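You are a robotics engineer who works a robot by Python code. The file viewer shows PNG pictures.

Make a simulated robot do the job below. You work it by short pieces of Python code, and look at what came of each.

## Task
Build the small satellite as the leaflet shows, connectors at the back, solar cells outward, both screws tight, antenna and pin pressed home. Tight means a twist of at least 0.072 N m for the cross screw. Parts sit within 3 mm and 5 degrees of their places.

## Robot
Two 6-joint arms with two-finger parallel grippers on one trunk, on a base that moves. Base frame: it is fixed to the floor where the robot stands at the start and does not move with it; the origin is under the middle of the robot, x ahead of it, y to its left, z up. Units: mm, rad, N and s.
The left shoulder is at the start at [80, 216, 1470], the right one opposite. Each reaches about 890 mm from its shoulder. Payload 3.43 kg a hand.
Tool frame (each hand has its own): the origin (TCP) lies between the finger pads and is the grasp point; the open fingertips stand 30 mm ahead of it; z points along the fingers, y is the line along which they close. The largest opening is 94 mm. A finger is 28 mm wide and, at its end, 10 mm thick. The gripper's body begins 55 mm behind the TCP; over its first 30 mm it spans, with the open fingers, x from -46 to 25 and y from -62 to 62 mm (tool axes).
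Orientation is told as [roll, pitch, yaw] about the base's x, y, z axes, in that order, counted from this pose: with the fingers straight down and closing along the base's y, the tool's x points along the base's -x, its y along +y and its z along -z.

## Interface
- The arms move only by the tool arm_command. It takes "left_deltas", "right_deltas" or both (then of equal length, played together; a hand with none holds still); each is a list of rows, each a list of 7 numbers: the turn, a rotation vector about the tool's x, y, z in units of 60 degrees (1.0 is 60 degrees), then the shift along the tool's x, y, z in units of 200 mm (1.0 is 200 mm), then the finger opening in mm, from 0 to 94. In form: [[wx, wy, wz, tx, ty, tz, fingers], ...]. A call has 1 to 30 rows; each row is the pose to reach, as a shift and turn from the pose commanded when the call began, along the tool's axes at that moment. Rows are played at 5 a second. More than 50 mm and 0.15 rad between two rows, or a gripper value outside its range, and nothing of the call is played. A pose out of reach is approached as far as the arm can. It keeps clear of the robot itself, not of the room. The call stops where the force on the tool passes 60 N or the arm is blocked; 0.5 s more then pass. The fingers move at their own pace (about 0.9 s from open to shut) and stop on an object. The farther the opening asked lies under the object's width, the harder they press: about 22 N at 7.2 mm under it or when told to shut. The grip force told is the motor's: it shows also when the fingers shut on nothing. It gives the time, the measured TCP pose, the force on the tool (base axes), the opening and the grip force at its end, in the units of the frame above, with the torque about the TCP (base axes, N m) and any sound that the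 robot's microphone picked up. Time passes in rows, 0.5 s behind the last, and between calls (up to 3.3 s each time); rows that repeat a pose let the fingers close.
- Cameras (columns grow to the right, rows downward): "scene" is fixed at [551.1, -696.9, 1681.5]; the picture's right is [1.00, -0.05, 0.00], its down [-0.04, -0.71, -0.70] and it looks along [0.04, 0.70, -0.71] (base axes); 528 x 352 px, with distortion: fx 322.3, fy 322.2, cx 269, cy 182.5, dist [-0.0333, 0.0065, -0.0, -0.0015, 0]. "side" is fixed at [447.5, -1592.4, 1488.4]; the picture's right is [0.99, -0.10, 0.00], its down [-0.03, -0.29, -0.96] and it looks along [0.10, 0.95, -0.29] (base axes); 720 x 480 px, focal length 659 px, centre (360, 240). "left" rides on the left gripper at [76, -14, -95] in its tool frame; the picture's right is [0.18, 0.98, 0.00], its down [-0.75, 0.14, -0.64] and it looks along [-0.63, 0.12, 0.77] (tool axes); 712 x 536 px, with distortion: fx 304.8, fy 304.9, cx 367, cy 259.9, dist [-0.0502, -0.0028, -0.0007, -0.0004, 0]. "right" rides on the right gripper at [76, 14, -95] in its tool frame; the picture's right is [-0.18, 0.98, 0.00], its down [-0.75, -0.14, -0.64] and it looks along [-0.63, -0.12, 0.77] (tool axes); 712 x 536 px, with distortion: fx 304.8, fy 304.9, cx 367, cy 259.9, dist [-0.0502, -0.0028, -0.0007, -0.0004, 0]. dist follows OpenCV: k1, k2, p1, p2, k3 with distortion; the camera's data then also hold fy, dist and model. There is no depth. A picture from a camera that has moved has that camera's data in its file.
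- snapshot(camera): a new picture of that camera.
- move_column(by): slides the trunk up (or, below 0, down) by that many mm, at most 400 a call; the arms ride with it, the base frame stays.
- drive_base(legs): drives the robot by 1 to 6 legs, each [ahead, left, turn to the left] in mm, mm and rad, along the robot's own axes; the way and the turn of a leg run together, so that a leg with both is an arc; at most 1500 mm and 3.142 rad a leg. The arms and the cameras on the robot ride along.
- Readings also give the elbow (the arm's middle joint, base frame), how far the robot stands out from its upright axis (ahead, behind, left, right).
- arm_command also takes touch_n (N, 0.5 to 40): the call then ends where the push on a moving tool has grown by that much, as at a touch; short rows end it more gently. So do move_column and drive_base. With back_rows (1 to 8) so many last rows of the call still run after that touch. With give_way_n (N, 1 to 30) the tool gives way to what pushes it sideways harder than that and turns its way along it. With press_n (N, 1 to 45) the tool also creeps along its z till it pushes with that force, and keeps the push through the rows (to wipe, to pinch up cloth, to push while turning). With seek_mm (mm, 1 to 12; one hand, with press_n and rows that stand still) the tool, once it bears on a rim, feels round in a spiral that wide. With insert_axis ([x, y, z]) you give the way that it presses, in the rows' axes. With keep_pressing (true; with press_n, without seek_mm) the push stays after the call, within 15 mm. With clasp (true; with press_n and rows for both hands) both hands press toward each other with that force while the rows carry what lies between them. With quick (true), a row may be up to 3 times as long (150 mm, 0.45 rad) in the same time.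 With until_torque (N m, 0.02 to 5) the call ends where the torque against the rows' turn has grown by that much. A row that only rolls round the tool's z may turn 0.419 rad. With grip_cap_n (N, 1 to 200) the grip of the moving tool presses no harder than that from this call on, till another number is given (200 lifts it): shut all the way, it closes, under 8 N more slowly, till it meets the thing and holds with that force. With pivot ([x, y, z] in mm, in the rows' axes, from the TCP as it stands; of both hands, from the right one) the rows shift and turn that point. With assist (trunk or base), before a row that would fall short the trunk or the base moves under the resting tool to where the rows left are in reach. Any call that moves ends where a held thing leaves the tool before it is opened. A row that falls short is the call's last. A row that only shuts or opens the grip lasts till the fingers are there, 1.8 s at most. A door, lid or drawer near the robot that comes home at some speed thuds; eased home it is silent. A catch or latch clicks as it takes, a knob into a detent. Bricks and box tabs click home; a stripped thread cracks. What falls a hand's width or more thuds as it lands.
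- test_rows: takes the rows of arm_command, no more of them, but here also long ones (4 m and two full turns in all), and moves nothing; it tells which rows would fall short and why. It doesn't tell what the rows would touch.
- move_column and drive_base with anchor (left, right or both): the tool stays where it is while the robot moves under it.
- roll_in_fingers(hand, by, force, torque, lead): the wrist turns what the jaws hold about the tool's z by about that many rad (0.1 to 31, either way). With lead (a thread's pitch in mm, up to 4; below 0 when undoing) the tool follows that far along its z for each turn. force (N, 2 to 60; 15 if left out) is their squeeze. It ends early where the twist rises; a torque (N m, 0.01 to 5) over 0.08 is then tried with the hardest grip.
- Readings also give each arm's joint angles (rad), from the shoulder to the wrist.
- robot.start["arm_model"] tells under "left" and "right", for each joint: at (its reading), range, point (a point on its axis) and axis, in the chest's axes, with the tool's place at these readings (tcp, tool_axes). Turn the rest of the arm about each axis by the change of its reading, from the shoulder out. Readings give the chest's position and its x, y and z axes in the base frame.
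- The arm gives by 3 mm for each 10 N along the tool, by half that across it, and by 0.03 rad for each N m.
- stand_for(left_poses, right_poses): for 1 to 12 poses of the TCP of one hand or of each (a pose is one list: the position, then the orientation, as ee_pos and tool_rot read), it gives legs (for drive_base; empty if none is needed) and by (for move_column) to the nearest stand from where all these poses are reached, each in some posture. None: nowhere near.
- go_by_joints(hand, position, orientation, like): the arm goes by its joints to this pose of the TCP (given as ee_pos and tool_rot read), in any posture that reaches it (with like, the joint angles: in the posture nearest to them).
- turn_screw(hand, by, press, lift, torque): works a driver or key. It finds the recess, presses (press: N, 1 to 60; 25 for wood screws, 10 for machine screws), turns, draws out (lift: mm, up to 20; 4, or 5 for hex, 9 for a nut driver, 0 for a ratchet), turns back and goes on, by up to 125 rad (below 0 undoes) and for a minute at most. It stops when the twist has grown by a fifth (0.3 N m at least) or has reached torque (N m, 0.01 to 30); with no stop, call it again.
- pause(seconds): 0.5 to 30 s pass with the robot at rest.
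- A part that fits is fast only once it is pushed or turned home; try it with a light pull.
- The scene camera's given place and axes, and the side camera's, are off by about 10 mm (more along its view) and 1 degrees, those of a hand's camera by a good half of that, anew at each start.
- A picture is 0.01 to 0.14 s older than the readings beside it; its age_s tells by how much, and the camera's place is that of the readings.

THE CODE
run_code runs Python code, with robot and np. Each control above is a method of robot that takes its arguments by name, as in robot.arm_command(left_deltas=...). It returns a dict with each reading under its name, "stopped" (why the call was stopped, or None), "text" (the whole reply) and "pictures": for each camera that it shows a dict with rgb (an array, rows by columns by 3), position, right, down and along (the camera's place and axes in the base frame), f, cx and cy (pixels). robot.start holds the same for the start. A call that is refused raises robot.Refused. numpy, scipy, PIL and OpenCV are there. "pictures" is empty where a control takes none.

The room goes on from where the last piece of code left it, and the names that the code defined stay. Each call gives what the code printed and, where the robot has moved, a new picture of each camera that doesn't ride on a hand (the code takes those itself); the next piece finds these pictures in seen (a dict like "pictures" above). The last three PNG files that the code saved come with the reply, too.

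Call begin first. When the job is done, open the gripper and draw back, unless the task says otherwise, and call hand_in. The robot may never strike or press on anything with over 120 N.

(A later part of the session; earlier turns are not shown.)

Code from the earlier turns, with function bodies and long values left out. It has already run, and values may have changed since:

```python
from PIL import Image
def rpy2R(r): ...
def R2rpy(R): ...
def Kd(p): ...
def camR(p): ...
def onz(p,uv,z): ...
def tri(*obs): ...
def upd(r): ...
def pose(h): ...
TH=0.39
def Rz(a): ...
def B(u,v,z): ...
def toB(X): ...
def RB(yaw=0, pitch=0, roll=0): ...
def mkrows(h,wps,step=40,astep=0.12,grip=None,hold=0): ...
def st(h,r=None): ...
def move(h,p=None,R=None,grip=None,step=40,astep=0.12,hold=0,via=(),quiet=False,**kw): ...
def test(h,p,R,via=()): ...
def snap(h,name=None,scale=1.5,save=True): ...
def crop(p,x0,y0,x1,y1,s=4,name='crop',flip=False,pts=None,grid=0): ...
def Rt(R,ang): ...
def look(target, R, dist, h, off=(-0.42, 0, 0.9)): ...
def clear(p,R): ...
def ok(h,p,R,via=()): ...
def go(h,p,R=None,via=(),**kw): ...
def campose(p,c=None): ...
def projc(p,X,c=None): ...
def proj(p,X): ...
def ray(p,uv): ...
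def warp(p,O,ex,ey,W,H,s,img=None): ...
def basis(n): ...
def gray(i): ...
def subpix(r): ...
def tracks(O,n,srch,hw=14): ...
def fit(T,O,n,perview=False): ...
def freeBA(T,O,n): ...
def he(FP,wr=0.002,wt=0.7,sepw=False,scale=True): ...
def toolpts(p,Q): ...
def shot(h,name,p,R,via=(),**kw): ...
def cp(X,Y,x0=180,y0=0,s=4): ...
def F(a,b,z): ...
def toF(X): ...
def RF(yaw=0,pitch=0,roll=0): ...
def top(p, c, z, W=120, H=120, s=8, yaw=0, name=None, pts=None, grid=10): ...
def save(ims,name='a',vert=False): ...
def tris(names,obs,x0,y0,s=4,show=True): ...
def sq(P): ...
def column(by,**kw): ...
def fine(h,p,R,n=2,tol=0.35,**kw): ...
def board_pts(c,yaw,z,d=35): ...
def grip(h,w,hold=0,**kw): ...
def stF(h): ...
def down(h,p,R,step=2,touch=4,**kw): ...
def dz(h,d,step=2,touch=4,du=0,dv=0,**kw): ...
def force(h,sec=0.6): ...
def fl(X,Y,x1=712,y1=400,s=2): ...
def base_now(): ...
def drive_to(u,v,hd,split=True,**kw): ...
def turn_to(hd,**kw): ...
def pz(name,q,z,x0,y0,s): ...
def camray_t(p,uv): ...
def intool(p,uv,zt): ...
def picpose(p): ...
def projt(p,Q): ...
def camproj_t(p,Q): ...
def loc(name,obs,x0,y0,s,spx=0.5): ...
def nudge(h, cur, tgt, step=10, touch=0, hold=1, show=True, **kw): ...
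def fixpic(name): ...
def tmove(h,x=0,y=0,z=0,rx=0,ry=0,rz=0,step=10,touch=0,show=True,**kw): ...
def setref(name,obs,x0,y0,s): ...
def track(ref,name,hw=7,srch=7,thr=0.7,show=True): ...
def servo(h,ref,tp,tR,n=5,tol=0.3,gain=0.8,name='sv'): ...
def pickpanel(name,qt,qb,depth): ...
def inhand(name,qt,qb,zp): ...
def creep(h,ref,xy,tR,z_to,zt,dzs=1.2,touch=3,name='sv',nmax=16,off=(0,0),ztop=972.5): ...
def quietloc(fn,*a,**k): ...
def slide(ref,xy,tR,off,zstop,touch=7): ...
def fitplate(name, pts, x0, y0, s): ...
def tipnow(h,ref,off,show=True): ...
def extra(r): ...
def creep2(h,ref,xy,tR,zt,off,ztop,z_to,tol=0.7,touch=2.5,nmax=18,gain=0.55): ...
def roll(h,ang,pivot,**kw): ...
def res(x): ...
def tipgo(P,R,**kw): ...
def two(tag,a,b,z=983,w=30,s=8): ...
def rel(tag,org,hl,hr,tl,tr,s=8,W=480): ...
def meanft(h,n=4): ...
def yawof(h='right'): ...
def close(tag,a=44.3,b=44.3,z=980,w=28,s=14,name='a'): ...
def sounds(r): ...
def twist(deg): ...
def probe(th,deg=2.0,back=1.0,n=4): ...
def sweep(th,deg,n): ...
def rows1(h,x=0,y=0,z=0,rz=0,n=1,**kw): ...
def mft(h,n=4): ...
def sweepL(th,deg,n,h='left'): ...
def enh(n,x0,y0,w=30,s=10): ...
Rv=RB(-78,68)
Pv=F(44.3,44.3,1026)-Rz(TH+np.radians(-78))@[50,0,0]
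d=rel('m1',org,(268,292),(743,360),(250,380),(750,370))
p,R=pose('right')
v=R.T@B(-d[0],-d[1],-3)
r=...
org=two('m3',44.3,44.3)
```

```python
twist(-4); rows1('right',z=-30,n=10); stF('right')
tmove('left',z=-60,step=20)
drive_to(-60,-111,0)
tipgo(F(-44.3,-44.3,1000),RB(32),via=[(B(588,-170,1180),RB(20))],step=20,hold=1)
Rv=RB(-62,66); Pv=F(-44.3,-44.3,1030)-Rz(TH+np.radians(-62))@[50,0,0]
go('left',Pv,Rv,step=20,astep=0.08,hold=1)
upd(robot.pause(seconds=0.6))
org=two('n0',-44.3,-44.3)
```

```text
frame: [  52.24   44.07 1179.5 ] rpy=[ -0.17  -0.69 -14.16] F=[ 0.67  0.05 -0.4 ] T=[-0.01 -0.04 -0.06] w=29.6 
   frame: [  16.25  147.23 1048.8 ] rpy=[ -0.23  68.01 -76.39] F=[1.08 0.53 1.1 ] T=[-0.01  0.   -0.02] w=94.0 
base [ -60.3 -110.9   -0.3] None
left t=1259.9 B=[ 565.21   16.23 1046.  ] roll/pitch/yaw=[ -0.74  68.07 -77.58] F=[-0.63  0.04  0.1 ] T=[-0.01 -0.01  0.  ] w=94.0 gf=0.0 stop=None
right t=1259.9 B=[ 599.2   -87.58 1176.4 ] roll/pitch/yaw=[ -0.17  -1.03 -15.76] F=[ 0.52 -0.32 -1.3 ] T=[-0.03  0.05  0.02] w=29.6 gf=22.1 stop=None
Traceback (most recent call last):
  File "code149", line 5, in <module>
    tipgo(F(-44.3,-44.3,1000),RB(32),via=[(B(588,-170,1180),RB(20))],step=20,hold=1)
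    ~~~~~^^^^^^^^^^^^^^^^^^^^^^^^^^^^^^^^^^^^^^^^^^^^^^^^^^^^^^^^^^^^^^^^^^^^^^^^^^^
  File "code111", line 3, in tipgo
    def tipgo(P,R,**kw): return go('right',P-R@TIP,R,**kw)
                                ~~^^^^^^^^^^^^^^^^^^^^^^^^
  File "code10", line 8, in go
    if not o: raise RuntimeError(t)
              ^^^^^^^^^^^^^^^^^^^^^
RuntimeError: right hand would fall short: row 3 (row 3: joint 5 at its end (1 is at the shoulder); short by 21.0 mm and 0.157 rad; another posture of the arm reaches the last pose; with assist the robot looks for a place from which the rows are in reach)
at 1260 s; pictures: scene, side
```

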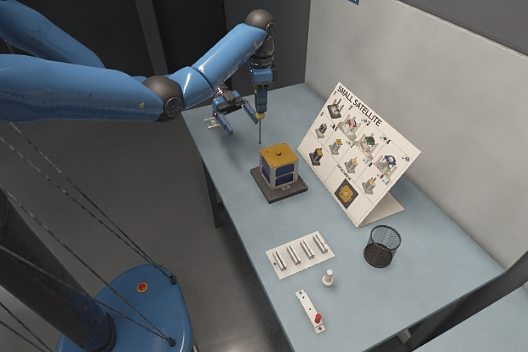

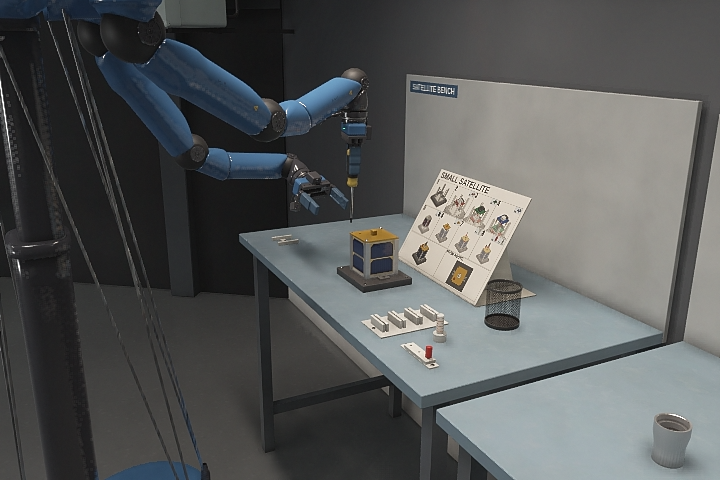

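```python
tipgo(F(-44.3,-44.3,1000),RB(32),via=[(B(596,-130,1172),RB(10))],step=20,hold=1)
Rv=RB(-62,66); Pv=F(-44.3,-44.3,1030)-Rz(TH+np.radians(-62))@[50,0,0]
go('left',Pv,Rv,step=20,astep=0.08,hold=1)
upd(robot.pause(seconds=0.6))
org=two('n0',-44.3,-44.3)
```

```text
right t=1262.0 B=[ 588.42 -170.62 1171.6 ] roll/pitch/yaw=[-0.06  0.29 31.91] F=[-0.76 -0.01 -1.  ] T=[-0.01  0.   -0.04] w=29.6 gf=21.6 stop=None
    ["right joints allow a turn about the tool's z of: [3.316, -2.618]"]
left t=1264.2 B=[ 568.15 -128.13 1027.6 ] roll/pitch/yaw=[ -0.57  66.29 -61.65] F=[-0.03  0.45 -0.1 ] T=[ 0.    0.03 -0.03] w=94.0 gf=0.1 stop=None
    ["left joints allow a turn about the tool's z of: [1.571, -4.363]"]
org [(331, 114), (331, 90)] width 480
tip by reading [ -49.44  -44.25 1001.79]
at 1265 s; pictures: scene, side, a.png
```

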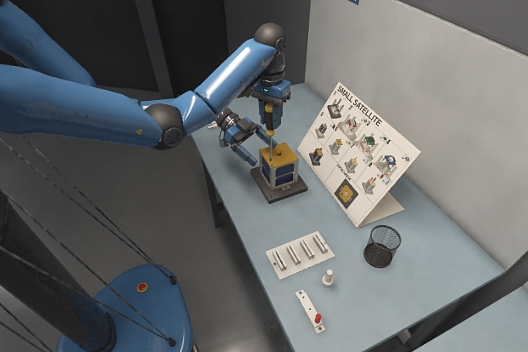

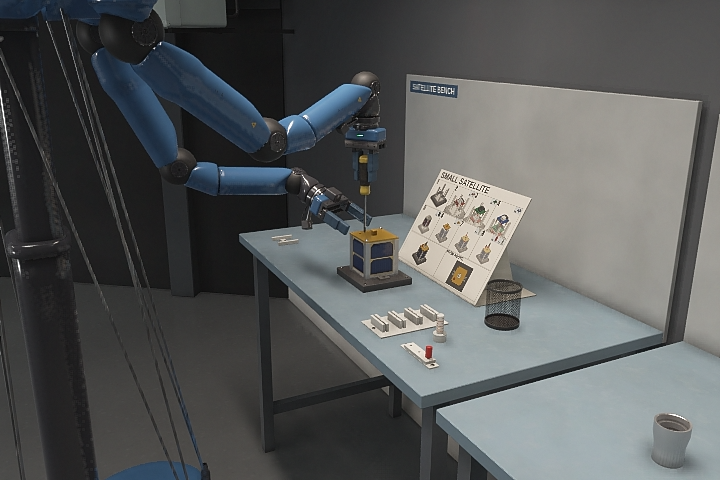

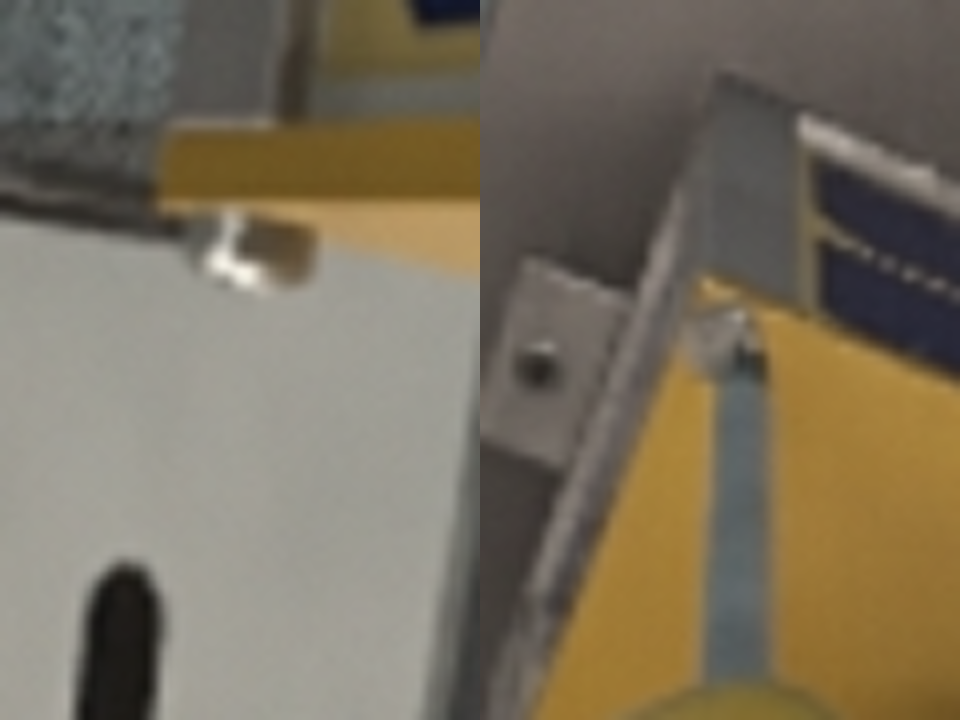

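```python
d=rel('n0',org,(248,285),(722,343),(128,562),(743,350))
dz('right',5-d[2],step=4,touch=3,du=-d[0],dv=-d[1])
upd(robot.pause(seconds=0.6))
org=two('n1',-44.3,-44.3)
```

```text
[-44.88 -44.96 982.56] [0.0, 0.0]
[ -51.01  -44.68 1001.75] [0.3, 0.3]
tip - head [-6.12  0.28 19.18]
   frame: [ -41.71  -42.2  1158.9 ] rpy=[-0.06  0.29 33.05] F=[ 0.67  0.05 -1.3 ] T=[-0.04 -0.03 -0.03] w=29.6 
org [(331, 112), (333, 87)] width 480
tip by reading [-42.36 -44.52 988.49]
at 1267 s; pictures: scene, side, a.png
```

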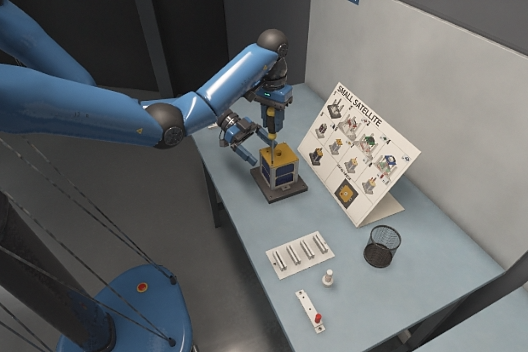

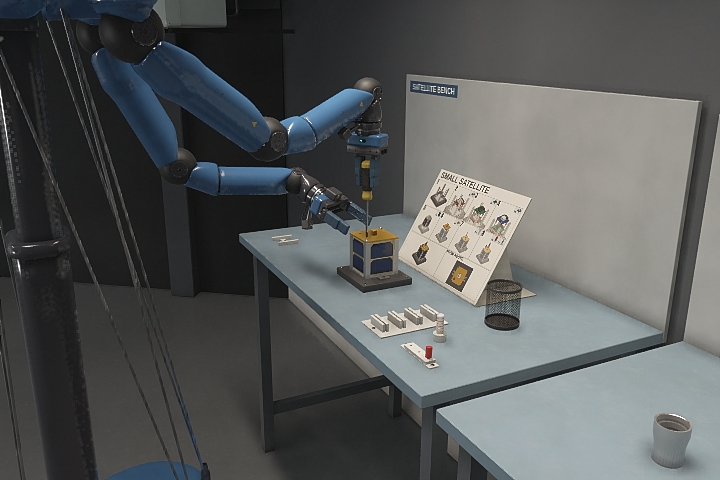

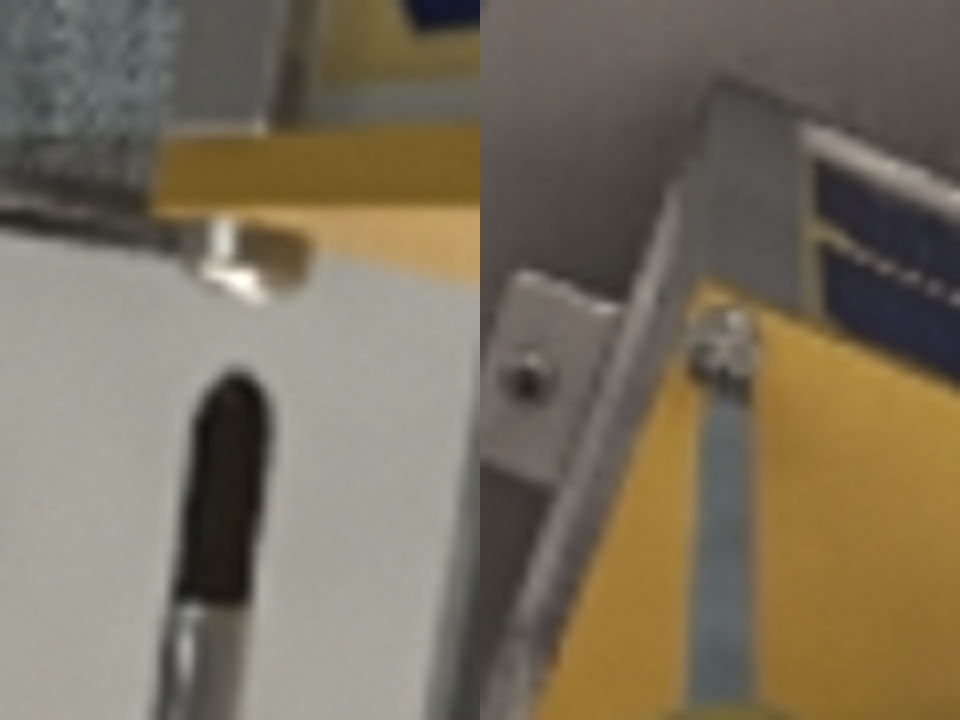

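```python
d=rel('n1',org,(245,292),(720,347),(238,370),(727,374))
p,R=pose('right'); v=R.T@B(-d[0],-d[1],-3); rows1('right',*v,n=3)
for i in range(9):
    rows1('right',z=1.0); f,t=mft('right',1)
    if f[2]<-2.5: break
org=two('n2',-44.3,-44.3)
```

```text
[-44.59 -45.28 983.1 ] [0.2, 0.2]
[-44.26 -44.34 988.35] [0.8, 0.8]
tip - head [0.32 0.94 5.25]
yaw 31.80 z 1154.1 Ftool [ 0.4 -0.3  0.1] Tz -0.030 sd 0.000 w 29.6 gf 22.1
yaw 31.80 z 1153.7 Ftool [-0.3  0.6  0.3] Tz -0.010 sd 0.000 w 29.6 gf 21.9
yaw 31.80 z 1152.2 Ftool [-0.4  1.   1. ] Tz 0.020 sd 0.000 w 29.6 gf 21.9
yaw 31.80 z 1151.5 Ftool [ 0.1 -0.7  1.4] Tz 0.020 sd 0.000 w 29.6 gf 22.0
yaw 31.80 z 1150.2 Ftool [-0.7  0.7  1.2] Tz 0.010 sd 0.000 w 29.6 gf 22.2
yaw 31.80 z 1150.1 Ftool [-0.1  0.1 -1.2] Tz 0.010 sd 0.000 w 29.6 gf 21.7
yaw 31.80 z 1149.9 Ftool [ 0.5  0.  -4.9] Tz -0.010 sd 0.000 w 29.6 gf 21.6
org [(332, 112), (334, 90)] width 480
tip by reading [-41.74 -45.19 979.89]
at 1274 s; pictures: scene, side, a.png
```

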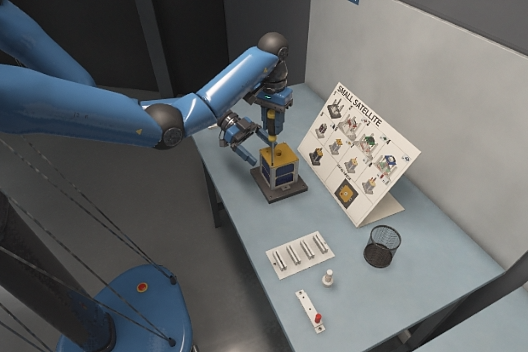

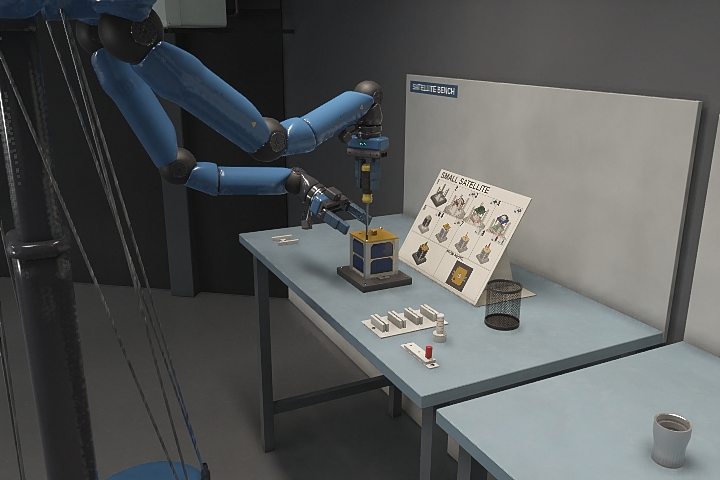

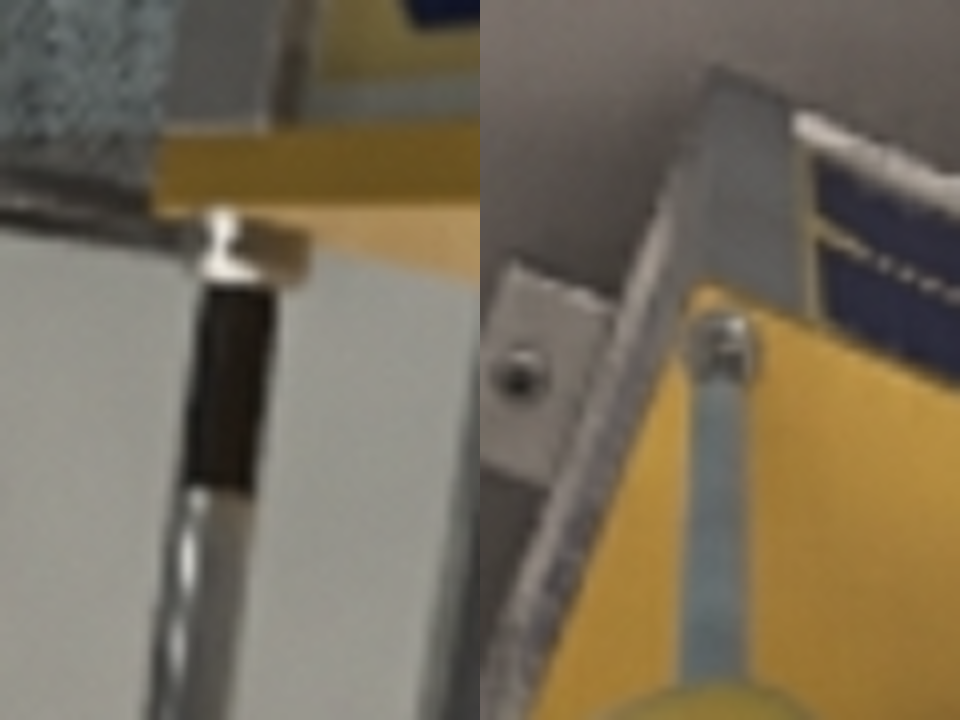

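```python
rows1('right',z=-0.5); mft('right',5)
r=sweep(0.16,20,20); mft('right',6)
if r['stopped']:
    twist(-5); rows1('right',z=1.5); mft('right',4)
    r=sweep(0.20,16,16); mft('right',6)
org=two('n3',-44.3,-44.3)
```

```text
yaw 31.86 z 1150.0 Ftool [-0.2  0.4 -3.1] Tz 0.010 sd 0.022 w 29.6 gf 22.2
th 0.16 from 31.9 turned 19.94 T end -0.05 F [-0.59 -1.16  2.7 ]
yaw 11.92 z 1149.9 Ftool [ 0.1 -0.2 -3.2] Tz -0.007 sd 0.012 w 29.6 gf 22.5
org [(332, 112), (334, 90)] width 480
tip by reading [-42.18 -46.18 979.9 ]
at 1285 s; pictures: scene, side, a.png
```

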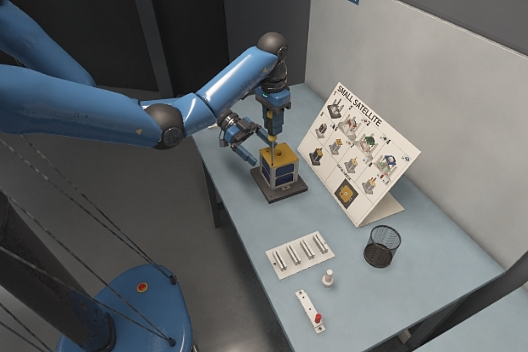

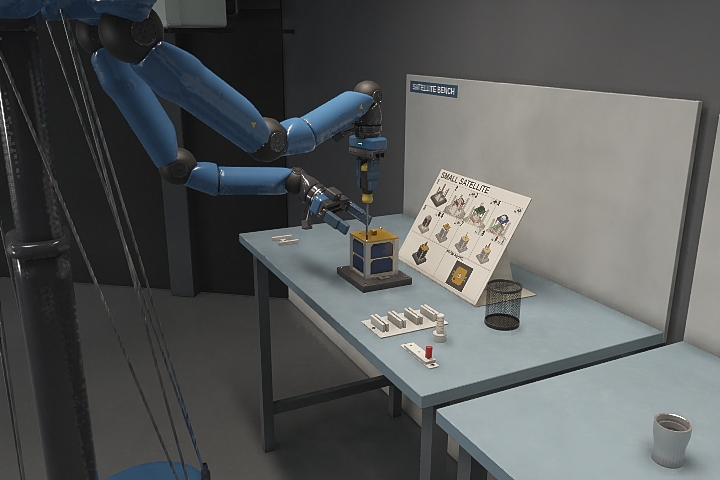

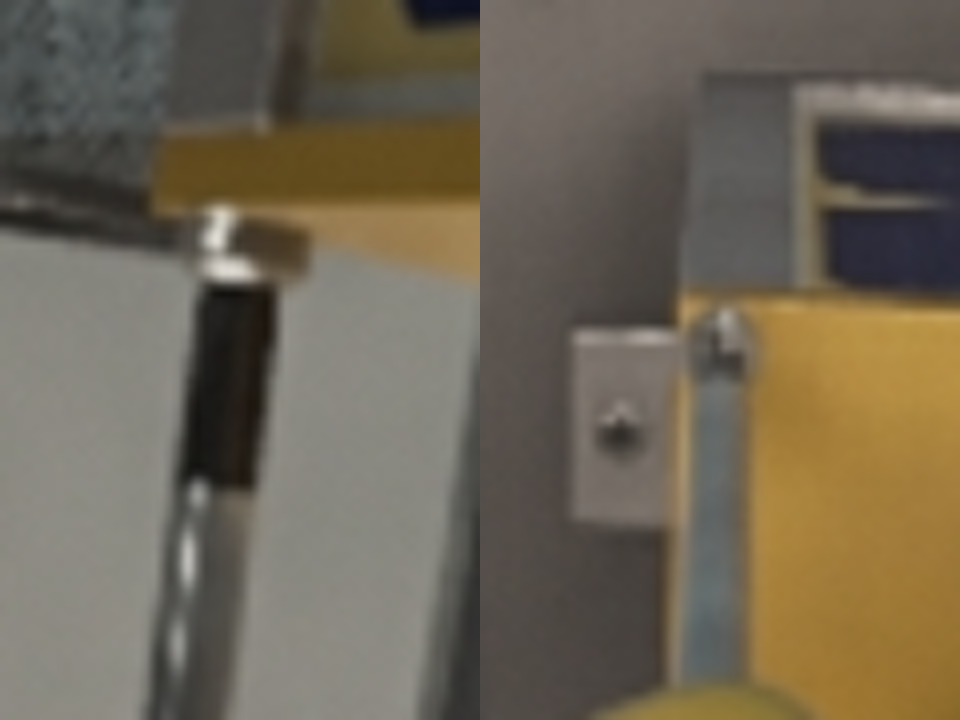

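```python
r=sweep(0.12,20,20); mft('right',5)
if r['stopped']:
    twist(-4); rows1('right',z=1.5); mft('right',3)
    for k in range(3):
        r=sweep(0.16,22,22); mft('right',5)
        if r['stopped']: break
org=two('n4',-44.3,-44.3)
```

```text
th 0.12 from 11.9 turned 19.94 T end 0.01 F [ 0.11 -0.26  2.7 ]
yaw -8.02 z 1150.5 Ftool [ 0.5 -0.9 -3.7] Tz 0.016 sd 0.027 w 29.6 gf 22.3
org [(332, 112), (333, 91)] width 480
tip by reading [-42.81 -46.58 980.49]
at 1292 s; pictures: scene, side, a.png
```

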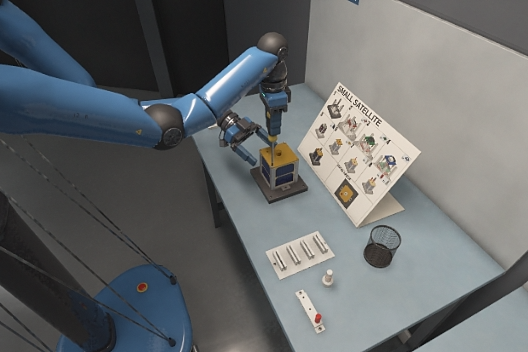

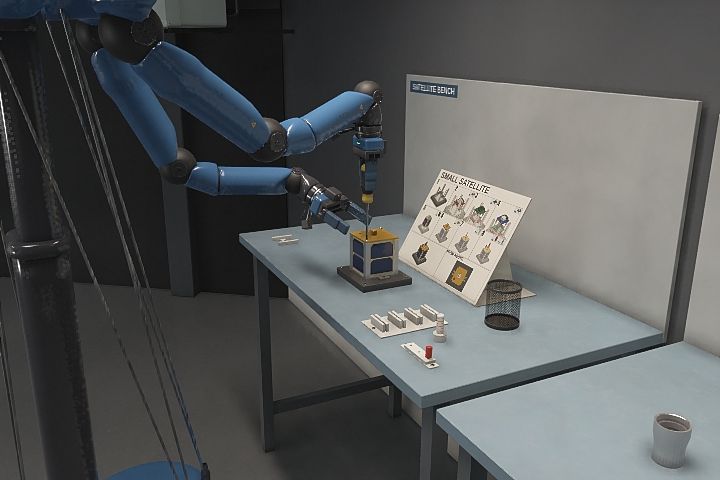

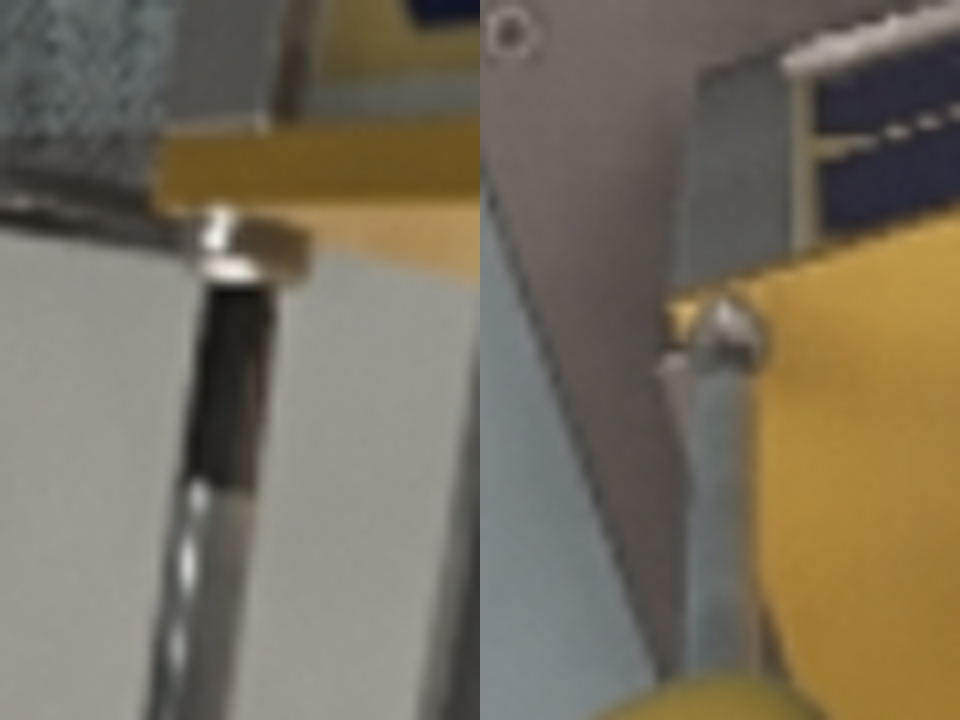

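```python
for k in range(4):
    r=sweep(0.10,24,24); mft('right',4)
    if r['stopped']: break
org=two('n5',-44.3,-44.3)
```

```text
th 0.1 from -8.0 turned 23.72 T end 0.01 F [-0.85  0.03  3.1 ]
yaw -31.80 z 1149.1 Ftool [ 0.7 -1.  -4.1] Tz 0.018 sd 0.015 w 29.6 gf 21.8
th 0.1 from -31.8 turned 8.14 T end -0.03 F [-0.53  0.54  1.1 ]
    ['stopped in row 9 (right hand): the torque grew by the amount asked; the commanded pose is now the measured one']
yaw -39.94 z 1148.8 Ftool [ 0.3 -0.3 -0.8] Tz 0.012 sd 0.037 w 29.6 gf 21.7
org [(331, 112), (332, 92)] width 480
tip by reading [-44.17 -45.74 978.83]
at 1303 s; pictures: scene, side, a.png
```

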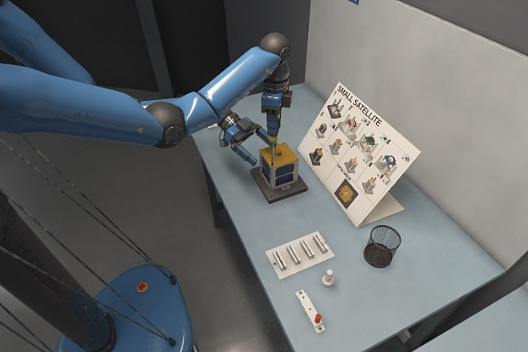

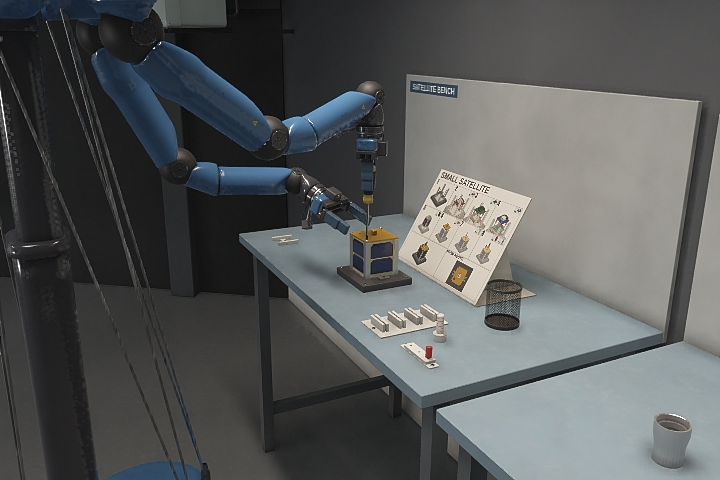

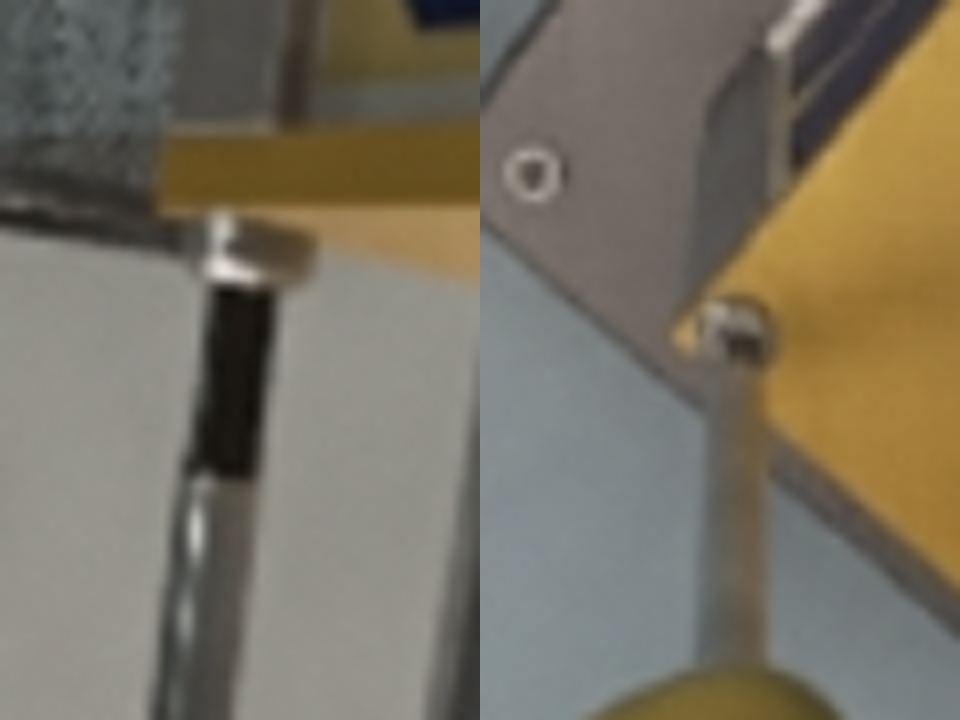

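```python
names=[]
for th in (0.12,0.16,0.2):
    twist(-4); rows1('right',z=1.6); mft('right',3)
    r=sweep(th,20,20); mft('right',5)
    snap('left','n6%d'%len(names),save=False); names.append('n6%d'%len(names))
    if not r['stopped']: break
ims=[]
for n in ['n4l','n5l']+names:
    crop(n,348,125,378,185,8,'a',flip=True); ims.append(np.array(Image.open('a.png')))
Image.fromarray(np.hstack(ims)).save('a.png')
```

```text
yaw -35.81 z 1148.8 Ftool [ 0.2 -0.8 -2.2] Tz -0.003 sd 0.005 w 29.6 gf 21.8
th 0.12 from -35.8 turned 9.05 T end 0.03 F [-0.3 -0.2  1.4]
    ['stopped in row 11 (right hand): the torque grew by the amount asked; the commanded pose is now the measured one']
yaw -44.86 z 1148.9 Ftool [-0.  0. -1.] Tz 0.016 sd 0.017 w 29.6 gf 22.2
yaw -40.79 z 1148.9 Ftool [ 0.1 -0.3 -2.8] Tz 0.017 sd 0.005 w 29.6 gf 22.0
th 0.16 from -40.8 turned 19.65 T end 0.02 F [ 0.33 -0.24  1.  ]
    ['stopped in row 20 (right hand): the torque grew by the amount asked; the commanded pose is now the measured one']
yaw -60.45 z 1148.9 Ftool [-0.1 -0.6 -0.5] Tz 0.016 sd 0.015 w 29.6 gf 22.0
yaw -56.44 z 1148.9 Ftool [ 0.  -0.1 -2.7] Tz 0.007 sd 0.012 w 29.6 gf 22.1
th 0.2 from -56.4 turned 19.71 T end 0.19 F [-0.73 -0.46  2.6 ]
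yaw -76.32 z 1149.3 Ftool [ 0.4 -0.7 -2.7] Tz 0.050 sd 0.015 w 30.2 gf 22.3
at 1335 s; pictures: scene, side, a.png
```

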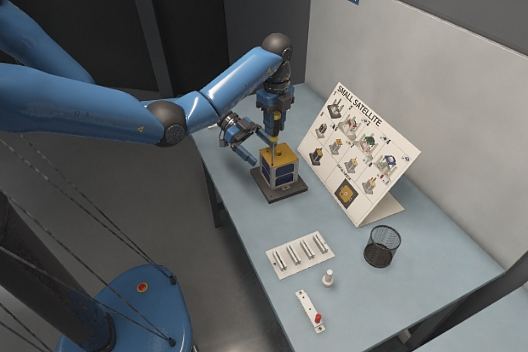

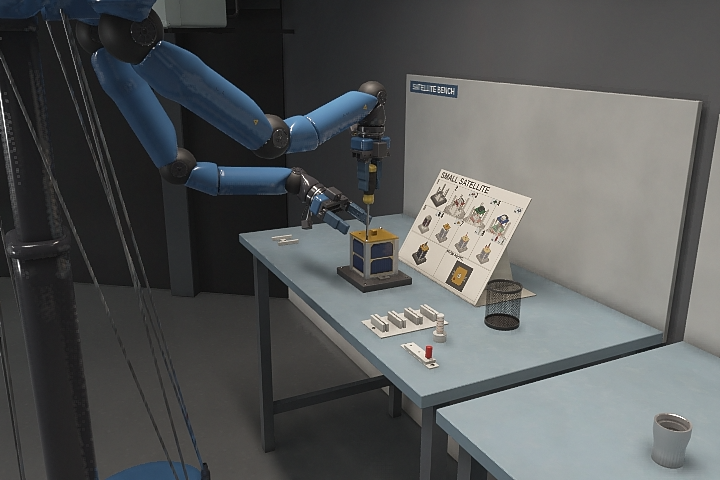

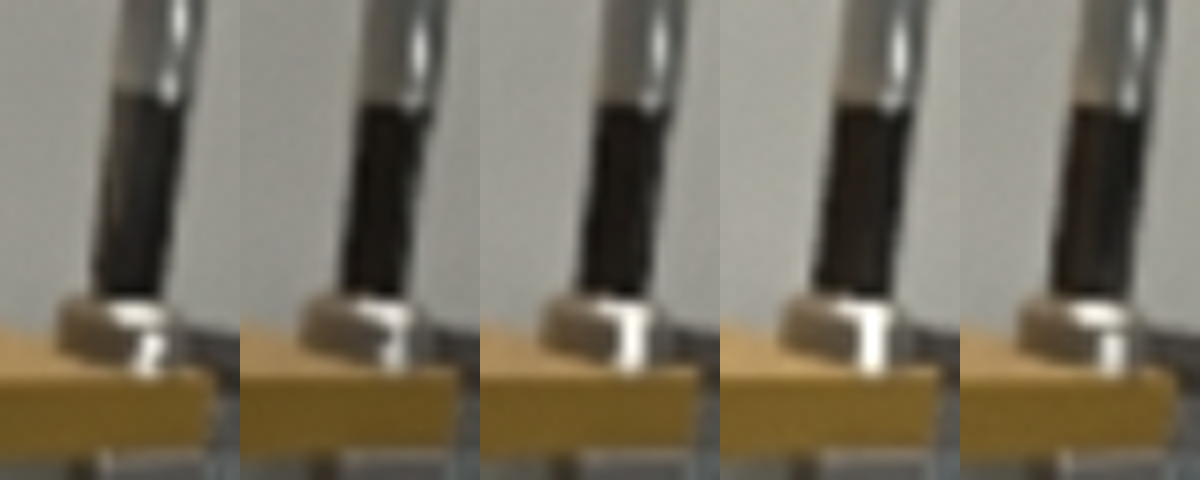

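```python
for k in range(2):
    twist(-4); mft('right',3)
    r=sweep(0.2,18,18); mft('right',5)
    if r['stopped']: break
close('n7',-44.3,-44.3)
```

```text
yaw -72.48 z 1149.5 Ftool [ 0.1 -1.  -3.4] Tz 0.000 sd 0.008 w 30.0 gf 22.1
th 0.2 from -72.5 turned 6.65 T end 0.07 F [-0.92  0.92  1.2 ]
    ['stopped in row 8 (right hand): the torque grew by the amount asked; the commanded pose is now the measured one']
yaw -79.18 z 1149.5 Ftool [ 0.4 -0.2 -0.9] Tz 0.068 sd 0.041 w 30.0 gf 22.1
at 1342 s; pictures: scene, side, a.png
```

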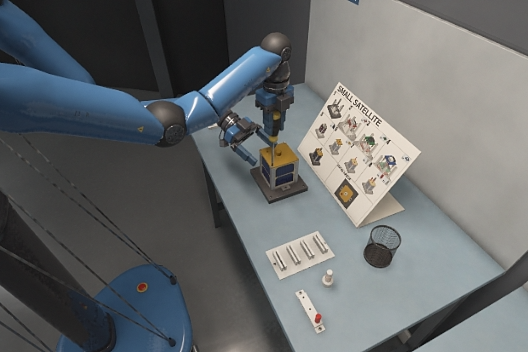

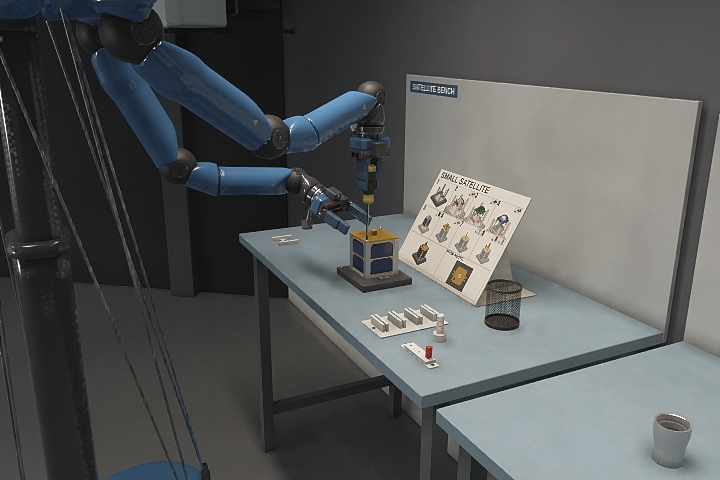

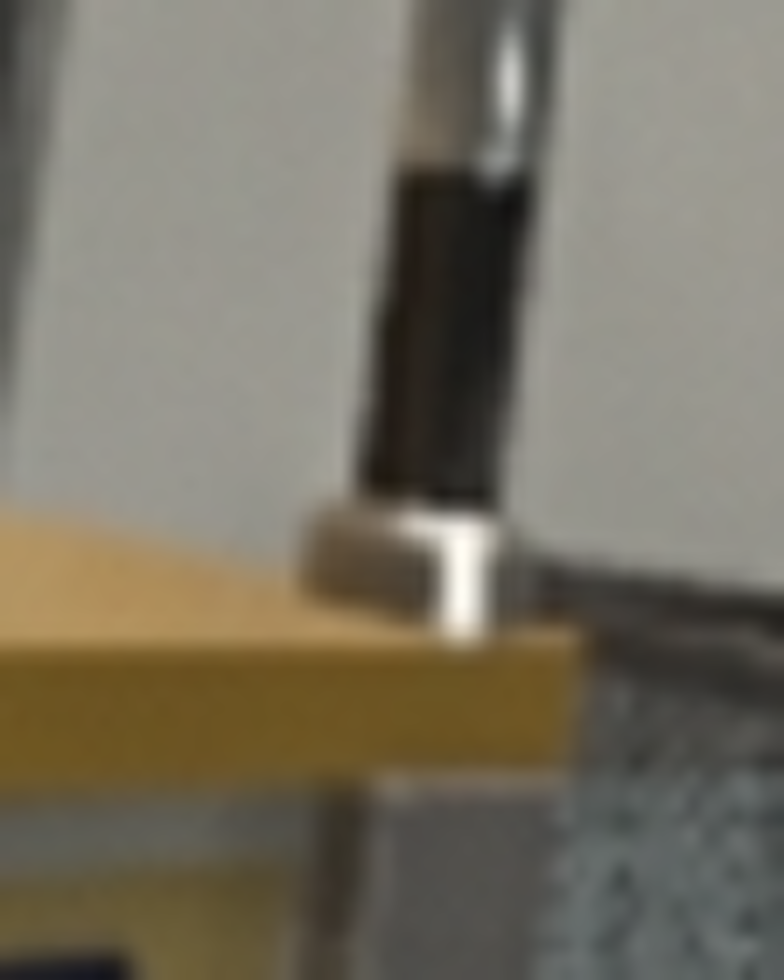

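```python
rows1('right',z=6.5,n=3); mft('right',12)
twist(1.5); mft('right',12)
rows1('right',z=-5.5,n=3); twist(-4); mft('right',3)
rows1('right',z=-22,n=9); stF('right')
close('n8',-44.3,-44.3)
```

```text
yaw -79.07 z 1149.5 Ftool [ -0.6  -0.6 -11.5] Tz 0.039 sd 0.029 w 29.7 gf 21.6
yaw -80.44 z 1150.0 Ftool [ -0.1  -0.7 -11. ] Tz 0.045 sd 0.021 w 29.9 gf 21.5
yaw -76.32 z 1149.6 Ftool [-0.2 -0.5 -1.1] Tz 0.013 sd 0.005 w 29.9 gf 21.7
   frame: [ -38.01  -45.66 1170.4 ] rpy=[ -1.38   0.29 -75.07] F=[-0.13  0.48 -1.6 ] T=[ 0.01  0.02 -0.01] w=29.9
at 1360 s; pictures: scene, side, a.png
```

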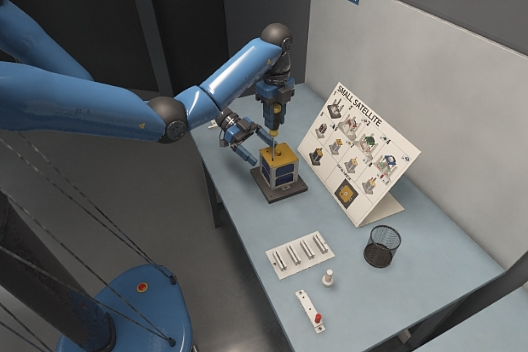

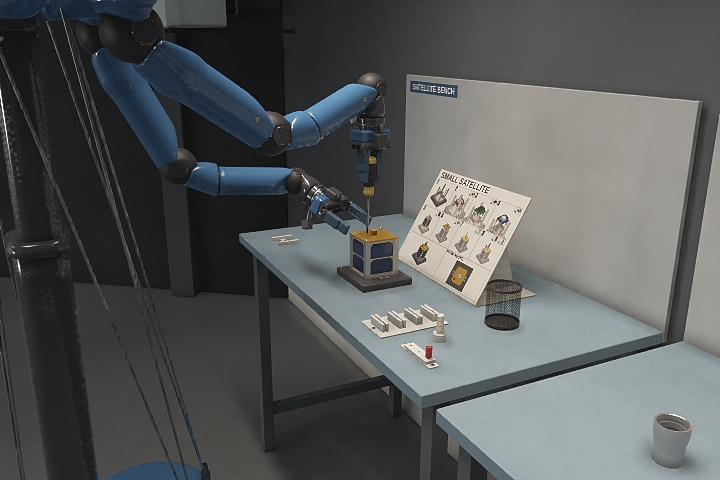

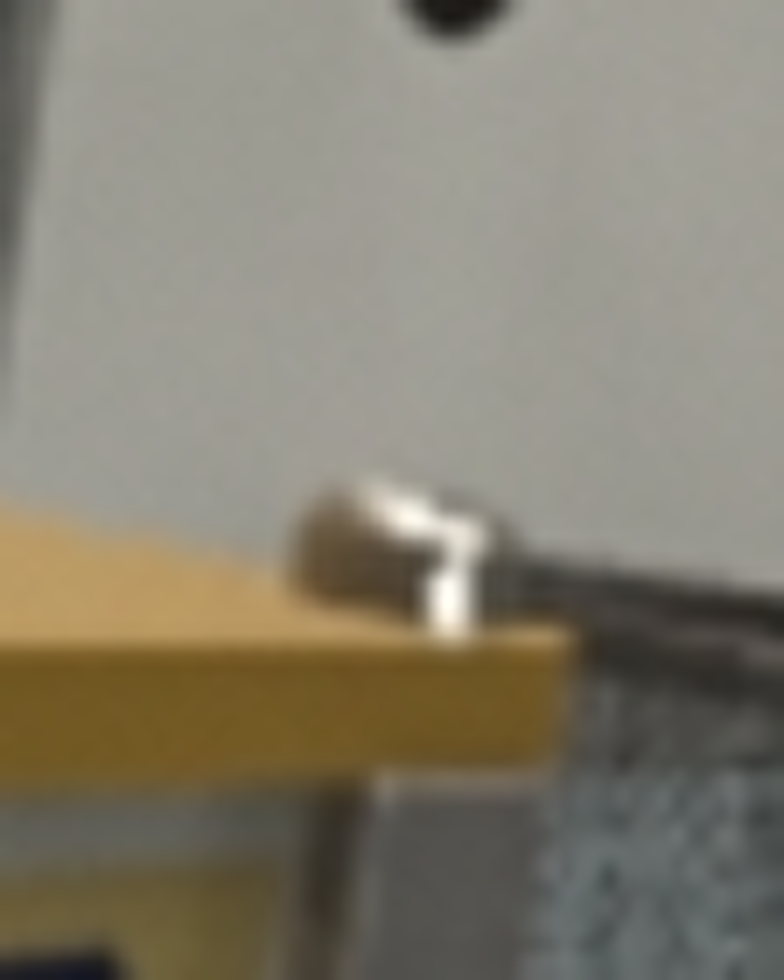

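```python
rows1('right',z=17,n=6)
for i in range(9):
    rows1('right',z=1.0); f,t=mft('right',1)
    if f[2]<-3.5: break
close('n9',-44.3,-44.3)
```

```text
yaw -76.32 z 1152.9 Ftool [ 0.1  0.8 -0.2] Tz -0.040 sd 0.000 w 29.9 gf 22.0
yaw -76.32 z 1151.4 Ftool [-0.3  0.1  0.4] Tz 0.010 sd 0.000 w 29.9 gf 21.8
yaw -76.32 z 1149.4 Ftool [ 0.4 -0.3  1.2] Tz -0.020 sd 0.000 w 29.9 gf 22.1
yaw -76.38 z 1150.5 Ftool [0.7 0.  0.2] Tz -0.010 sd 0.000 w 29.9 gf 22.2
yaw -76.38 z 1150.1 Ftool [ 0.  -0.3 -2.4] Tz 0.000 sd 0.000 w 29.9 gf 21.7
yaw -76.38 z 1150.1 Ftool [ 1.5  0.3 -3.4] Tz 0.010 sd 0.000 w 29.9 gf 22.4
yaw -76.43 z 1148.9 Ftool [ 1.3  0.  -5.7] Tz 0.010 sd 0.000 w 29.9 gf 22.0
at 1368 s; pictures: scene, side, a.png
```

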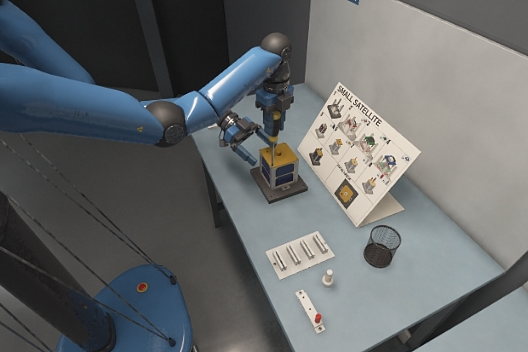

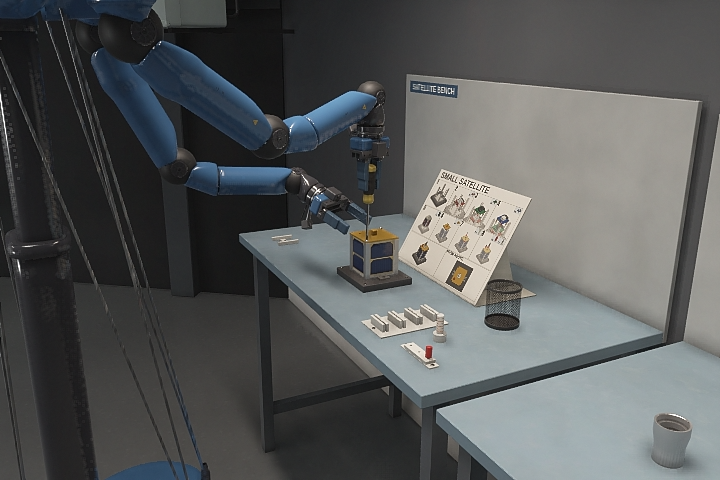

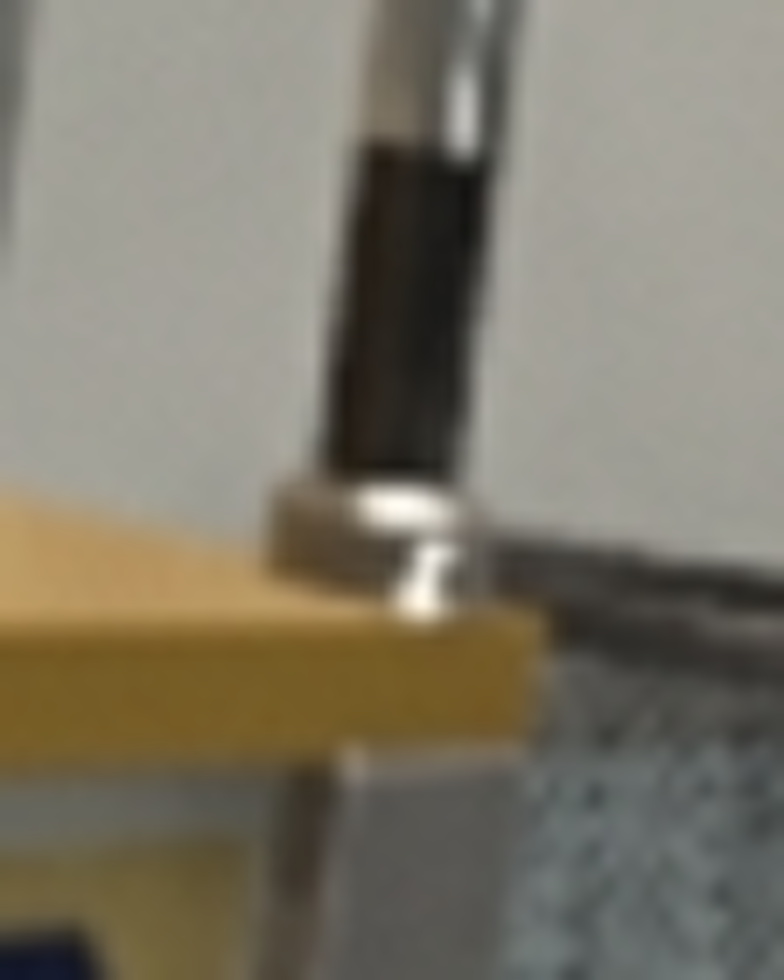

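```python
LOG=[]
for i in range(9):
    r=twist(1.5); row=[r['right_wrist_torque'][2]]; t0=r['t']; ts=[]
    for j in range(4):
        r=upd(robot.pause(seconds=0.5)); row.append(r['right_wrist_torque'][2]); ts.append(round(r['t']-t0,2))
    LOG.append(row); print(round(yawof(),1),row,ts,'Fz',r['right_ft_force'][2],'w',r['right_grip_width'])
print(np.round(np.mean(LOG[3:],0),3))
```

```text
-78.1 [0.02, 0.02, 0.04, 0.03, -0.01] [0.5, 1.0, 1.5, 2.0] Fz 6.3 w 29.9
-79.4 [-0.01, 0.03, 0.01, 0.04, -0.02] [0.5, 1.0, 1.5, 2.1] Fz 6.1 w 29.9
-81.0 [0.02, 0.0, 0.0, -0.01, -0.02] [0.5, 1.0, 1.5, 2.0] Fz 7.4 w 29.9
-82.4 [0.07, 0.03, 0.02, 0.02, 0.04] [0.5, 1.0, 1.5, 2.0] Fz 6.4 w 29.9
-84.1 [0.01, 0.0, 0.02, 0.03, 0.0] [0.5, 1.0, 1.5, 2.0] Fz 7.1 w 29.9
-85.4 [-0.01, 0.01, 0.01, 0.03, 0.01] [0.5, 1.0, 1.5, 2.0] Fz 6.2 w 29.9
-86.9 [0.07, 0.06, 0.08, 0.04, 0.05] [0.5, 1.0, 1.5, 2.0] Fz 6.1 w 29.9
-88.4 [0.22, 0.16, 0.07, 0.07, 0.04] [0.5, 1.0, 1.5, 2.0] Fz 7.1 w 29.8
-89.8 [0.05, 0.06, 0.08, 0.05, 0.05] [0.5, 1.0, 1.5, 2.1] Fz 6.5 w 30.3
[0.07 0.05 0.05 0.04 0.03]
at 1391 s; pictures: scene, side
```

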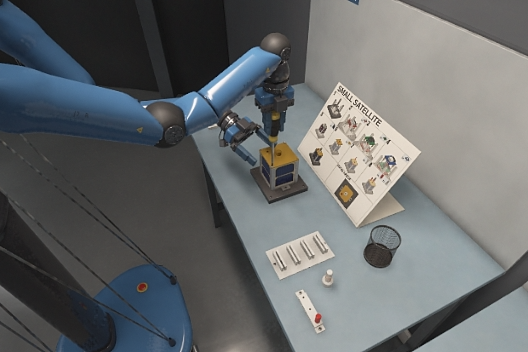

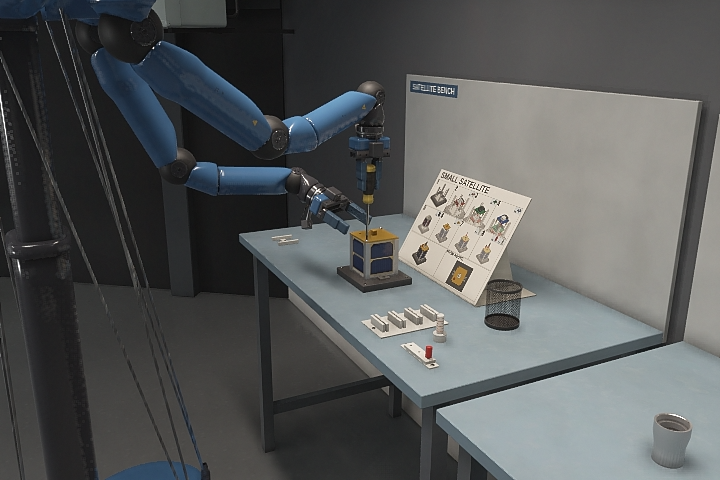

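```python
rows1('right',z=-2.5,n=2); twist(-3); rows1('right',z=-20,n=8); stF('right')
close('n10',-44.3,-44.3)
tmove('left',z=-90,step=20)
go('left',B(430,150,1060),RB(-45,87.4),step=25,grip=55)
print(ok('right',B(540,46,1172),RB(47),via=[(B(600,-100,1175),RB(-30))]))
```

```text
frame: [ -38.48  -46.88 1167.5 ] rpy=[ -1.32   0.46 -85.9 ] F=[-0.52 -0.22 -0.4 ] T=[0.02 0.03 0.01] w=30.3 
   frame: [-111.85   72.43 1065.1 ] rpy=[ -0.63  66.12 -60.57] F=[0.65 0.27 0.  ] T=[-0.02 -0.01 -0.03] w=94.0 
left t=1398.5 B=[ 429.96  152.48 1058.5 ] roll/pitch/yaw=[ -0.74  87.55 -44.46] F=[-0.63  0.58 -0.2 ] T=[-0.01  0.01  0.  ] w=55.1 gf=0.0 stop=None
    ["left joints allow a turn about the tool's z of: [1.222, -4.538]"]
(True, 'every row is in reach')
at 1398 s; pictures: scene, side, a.png
```

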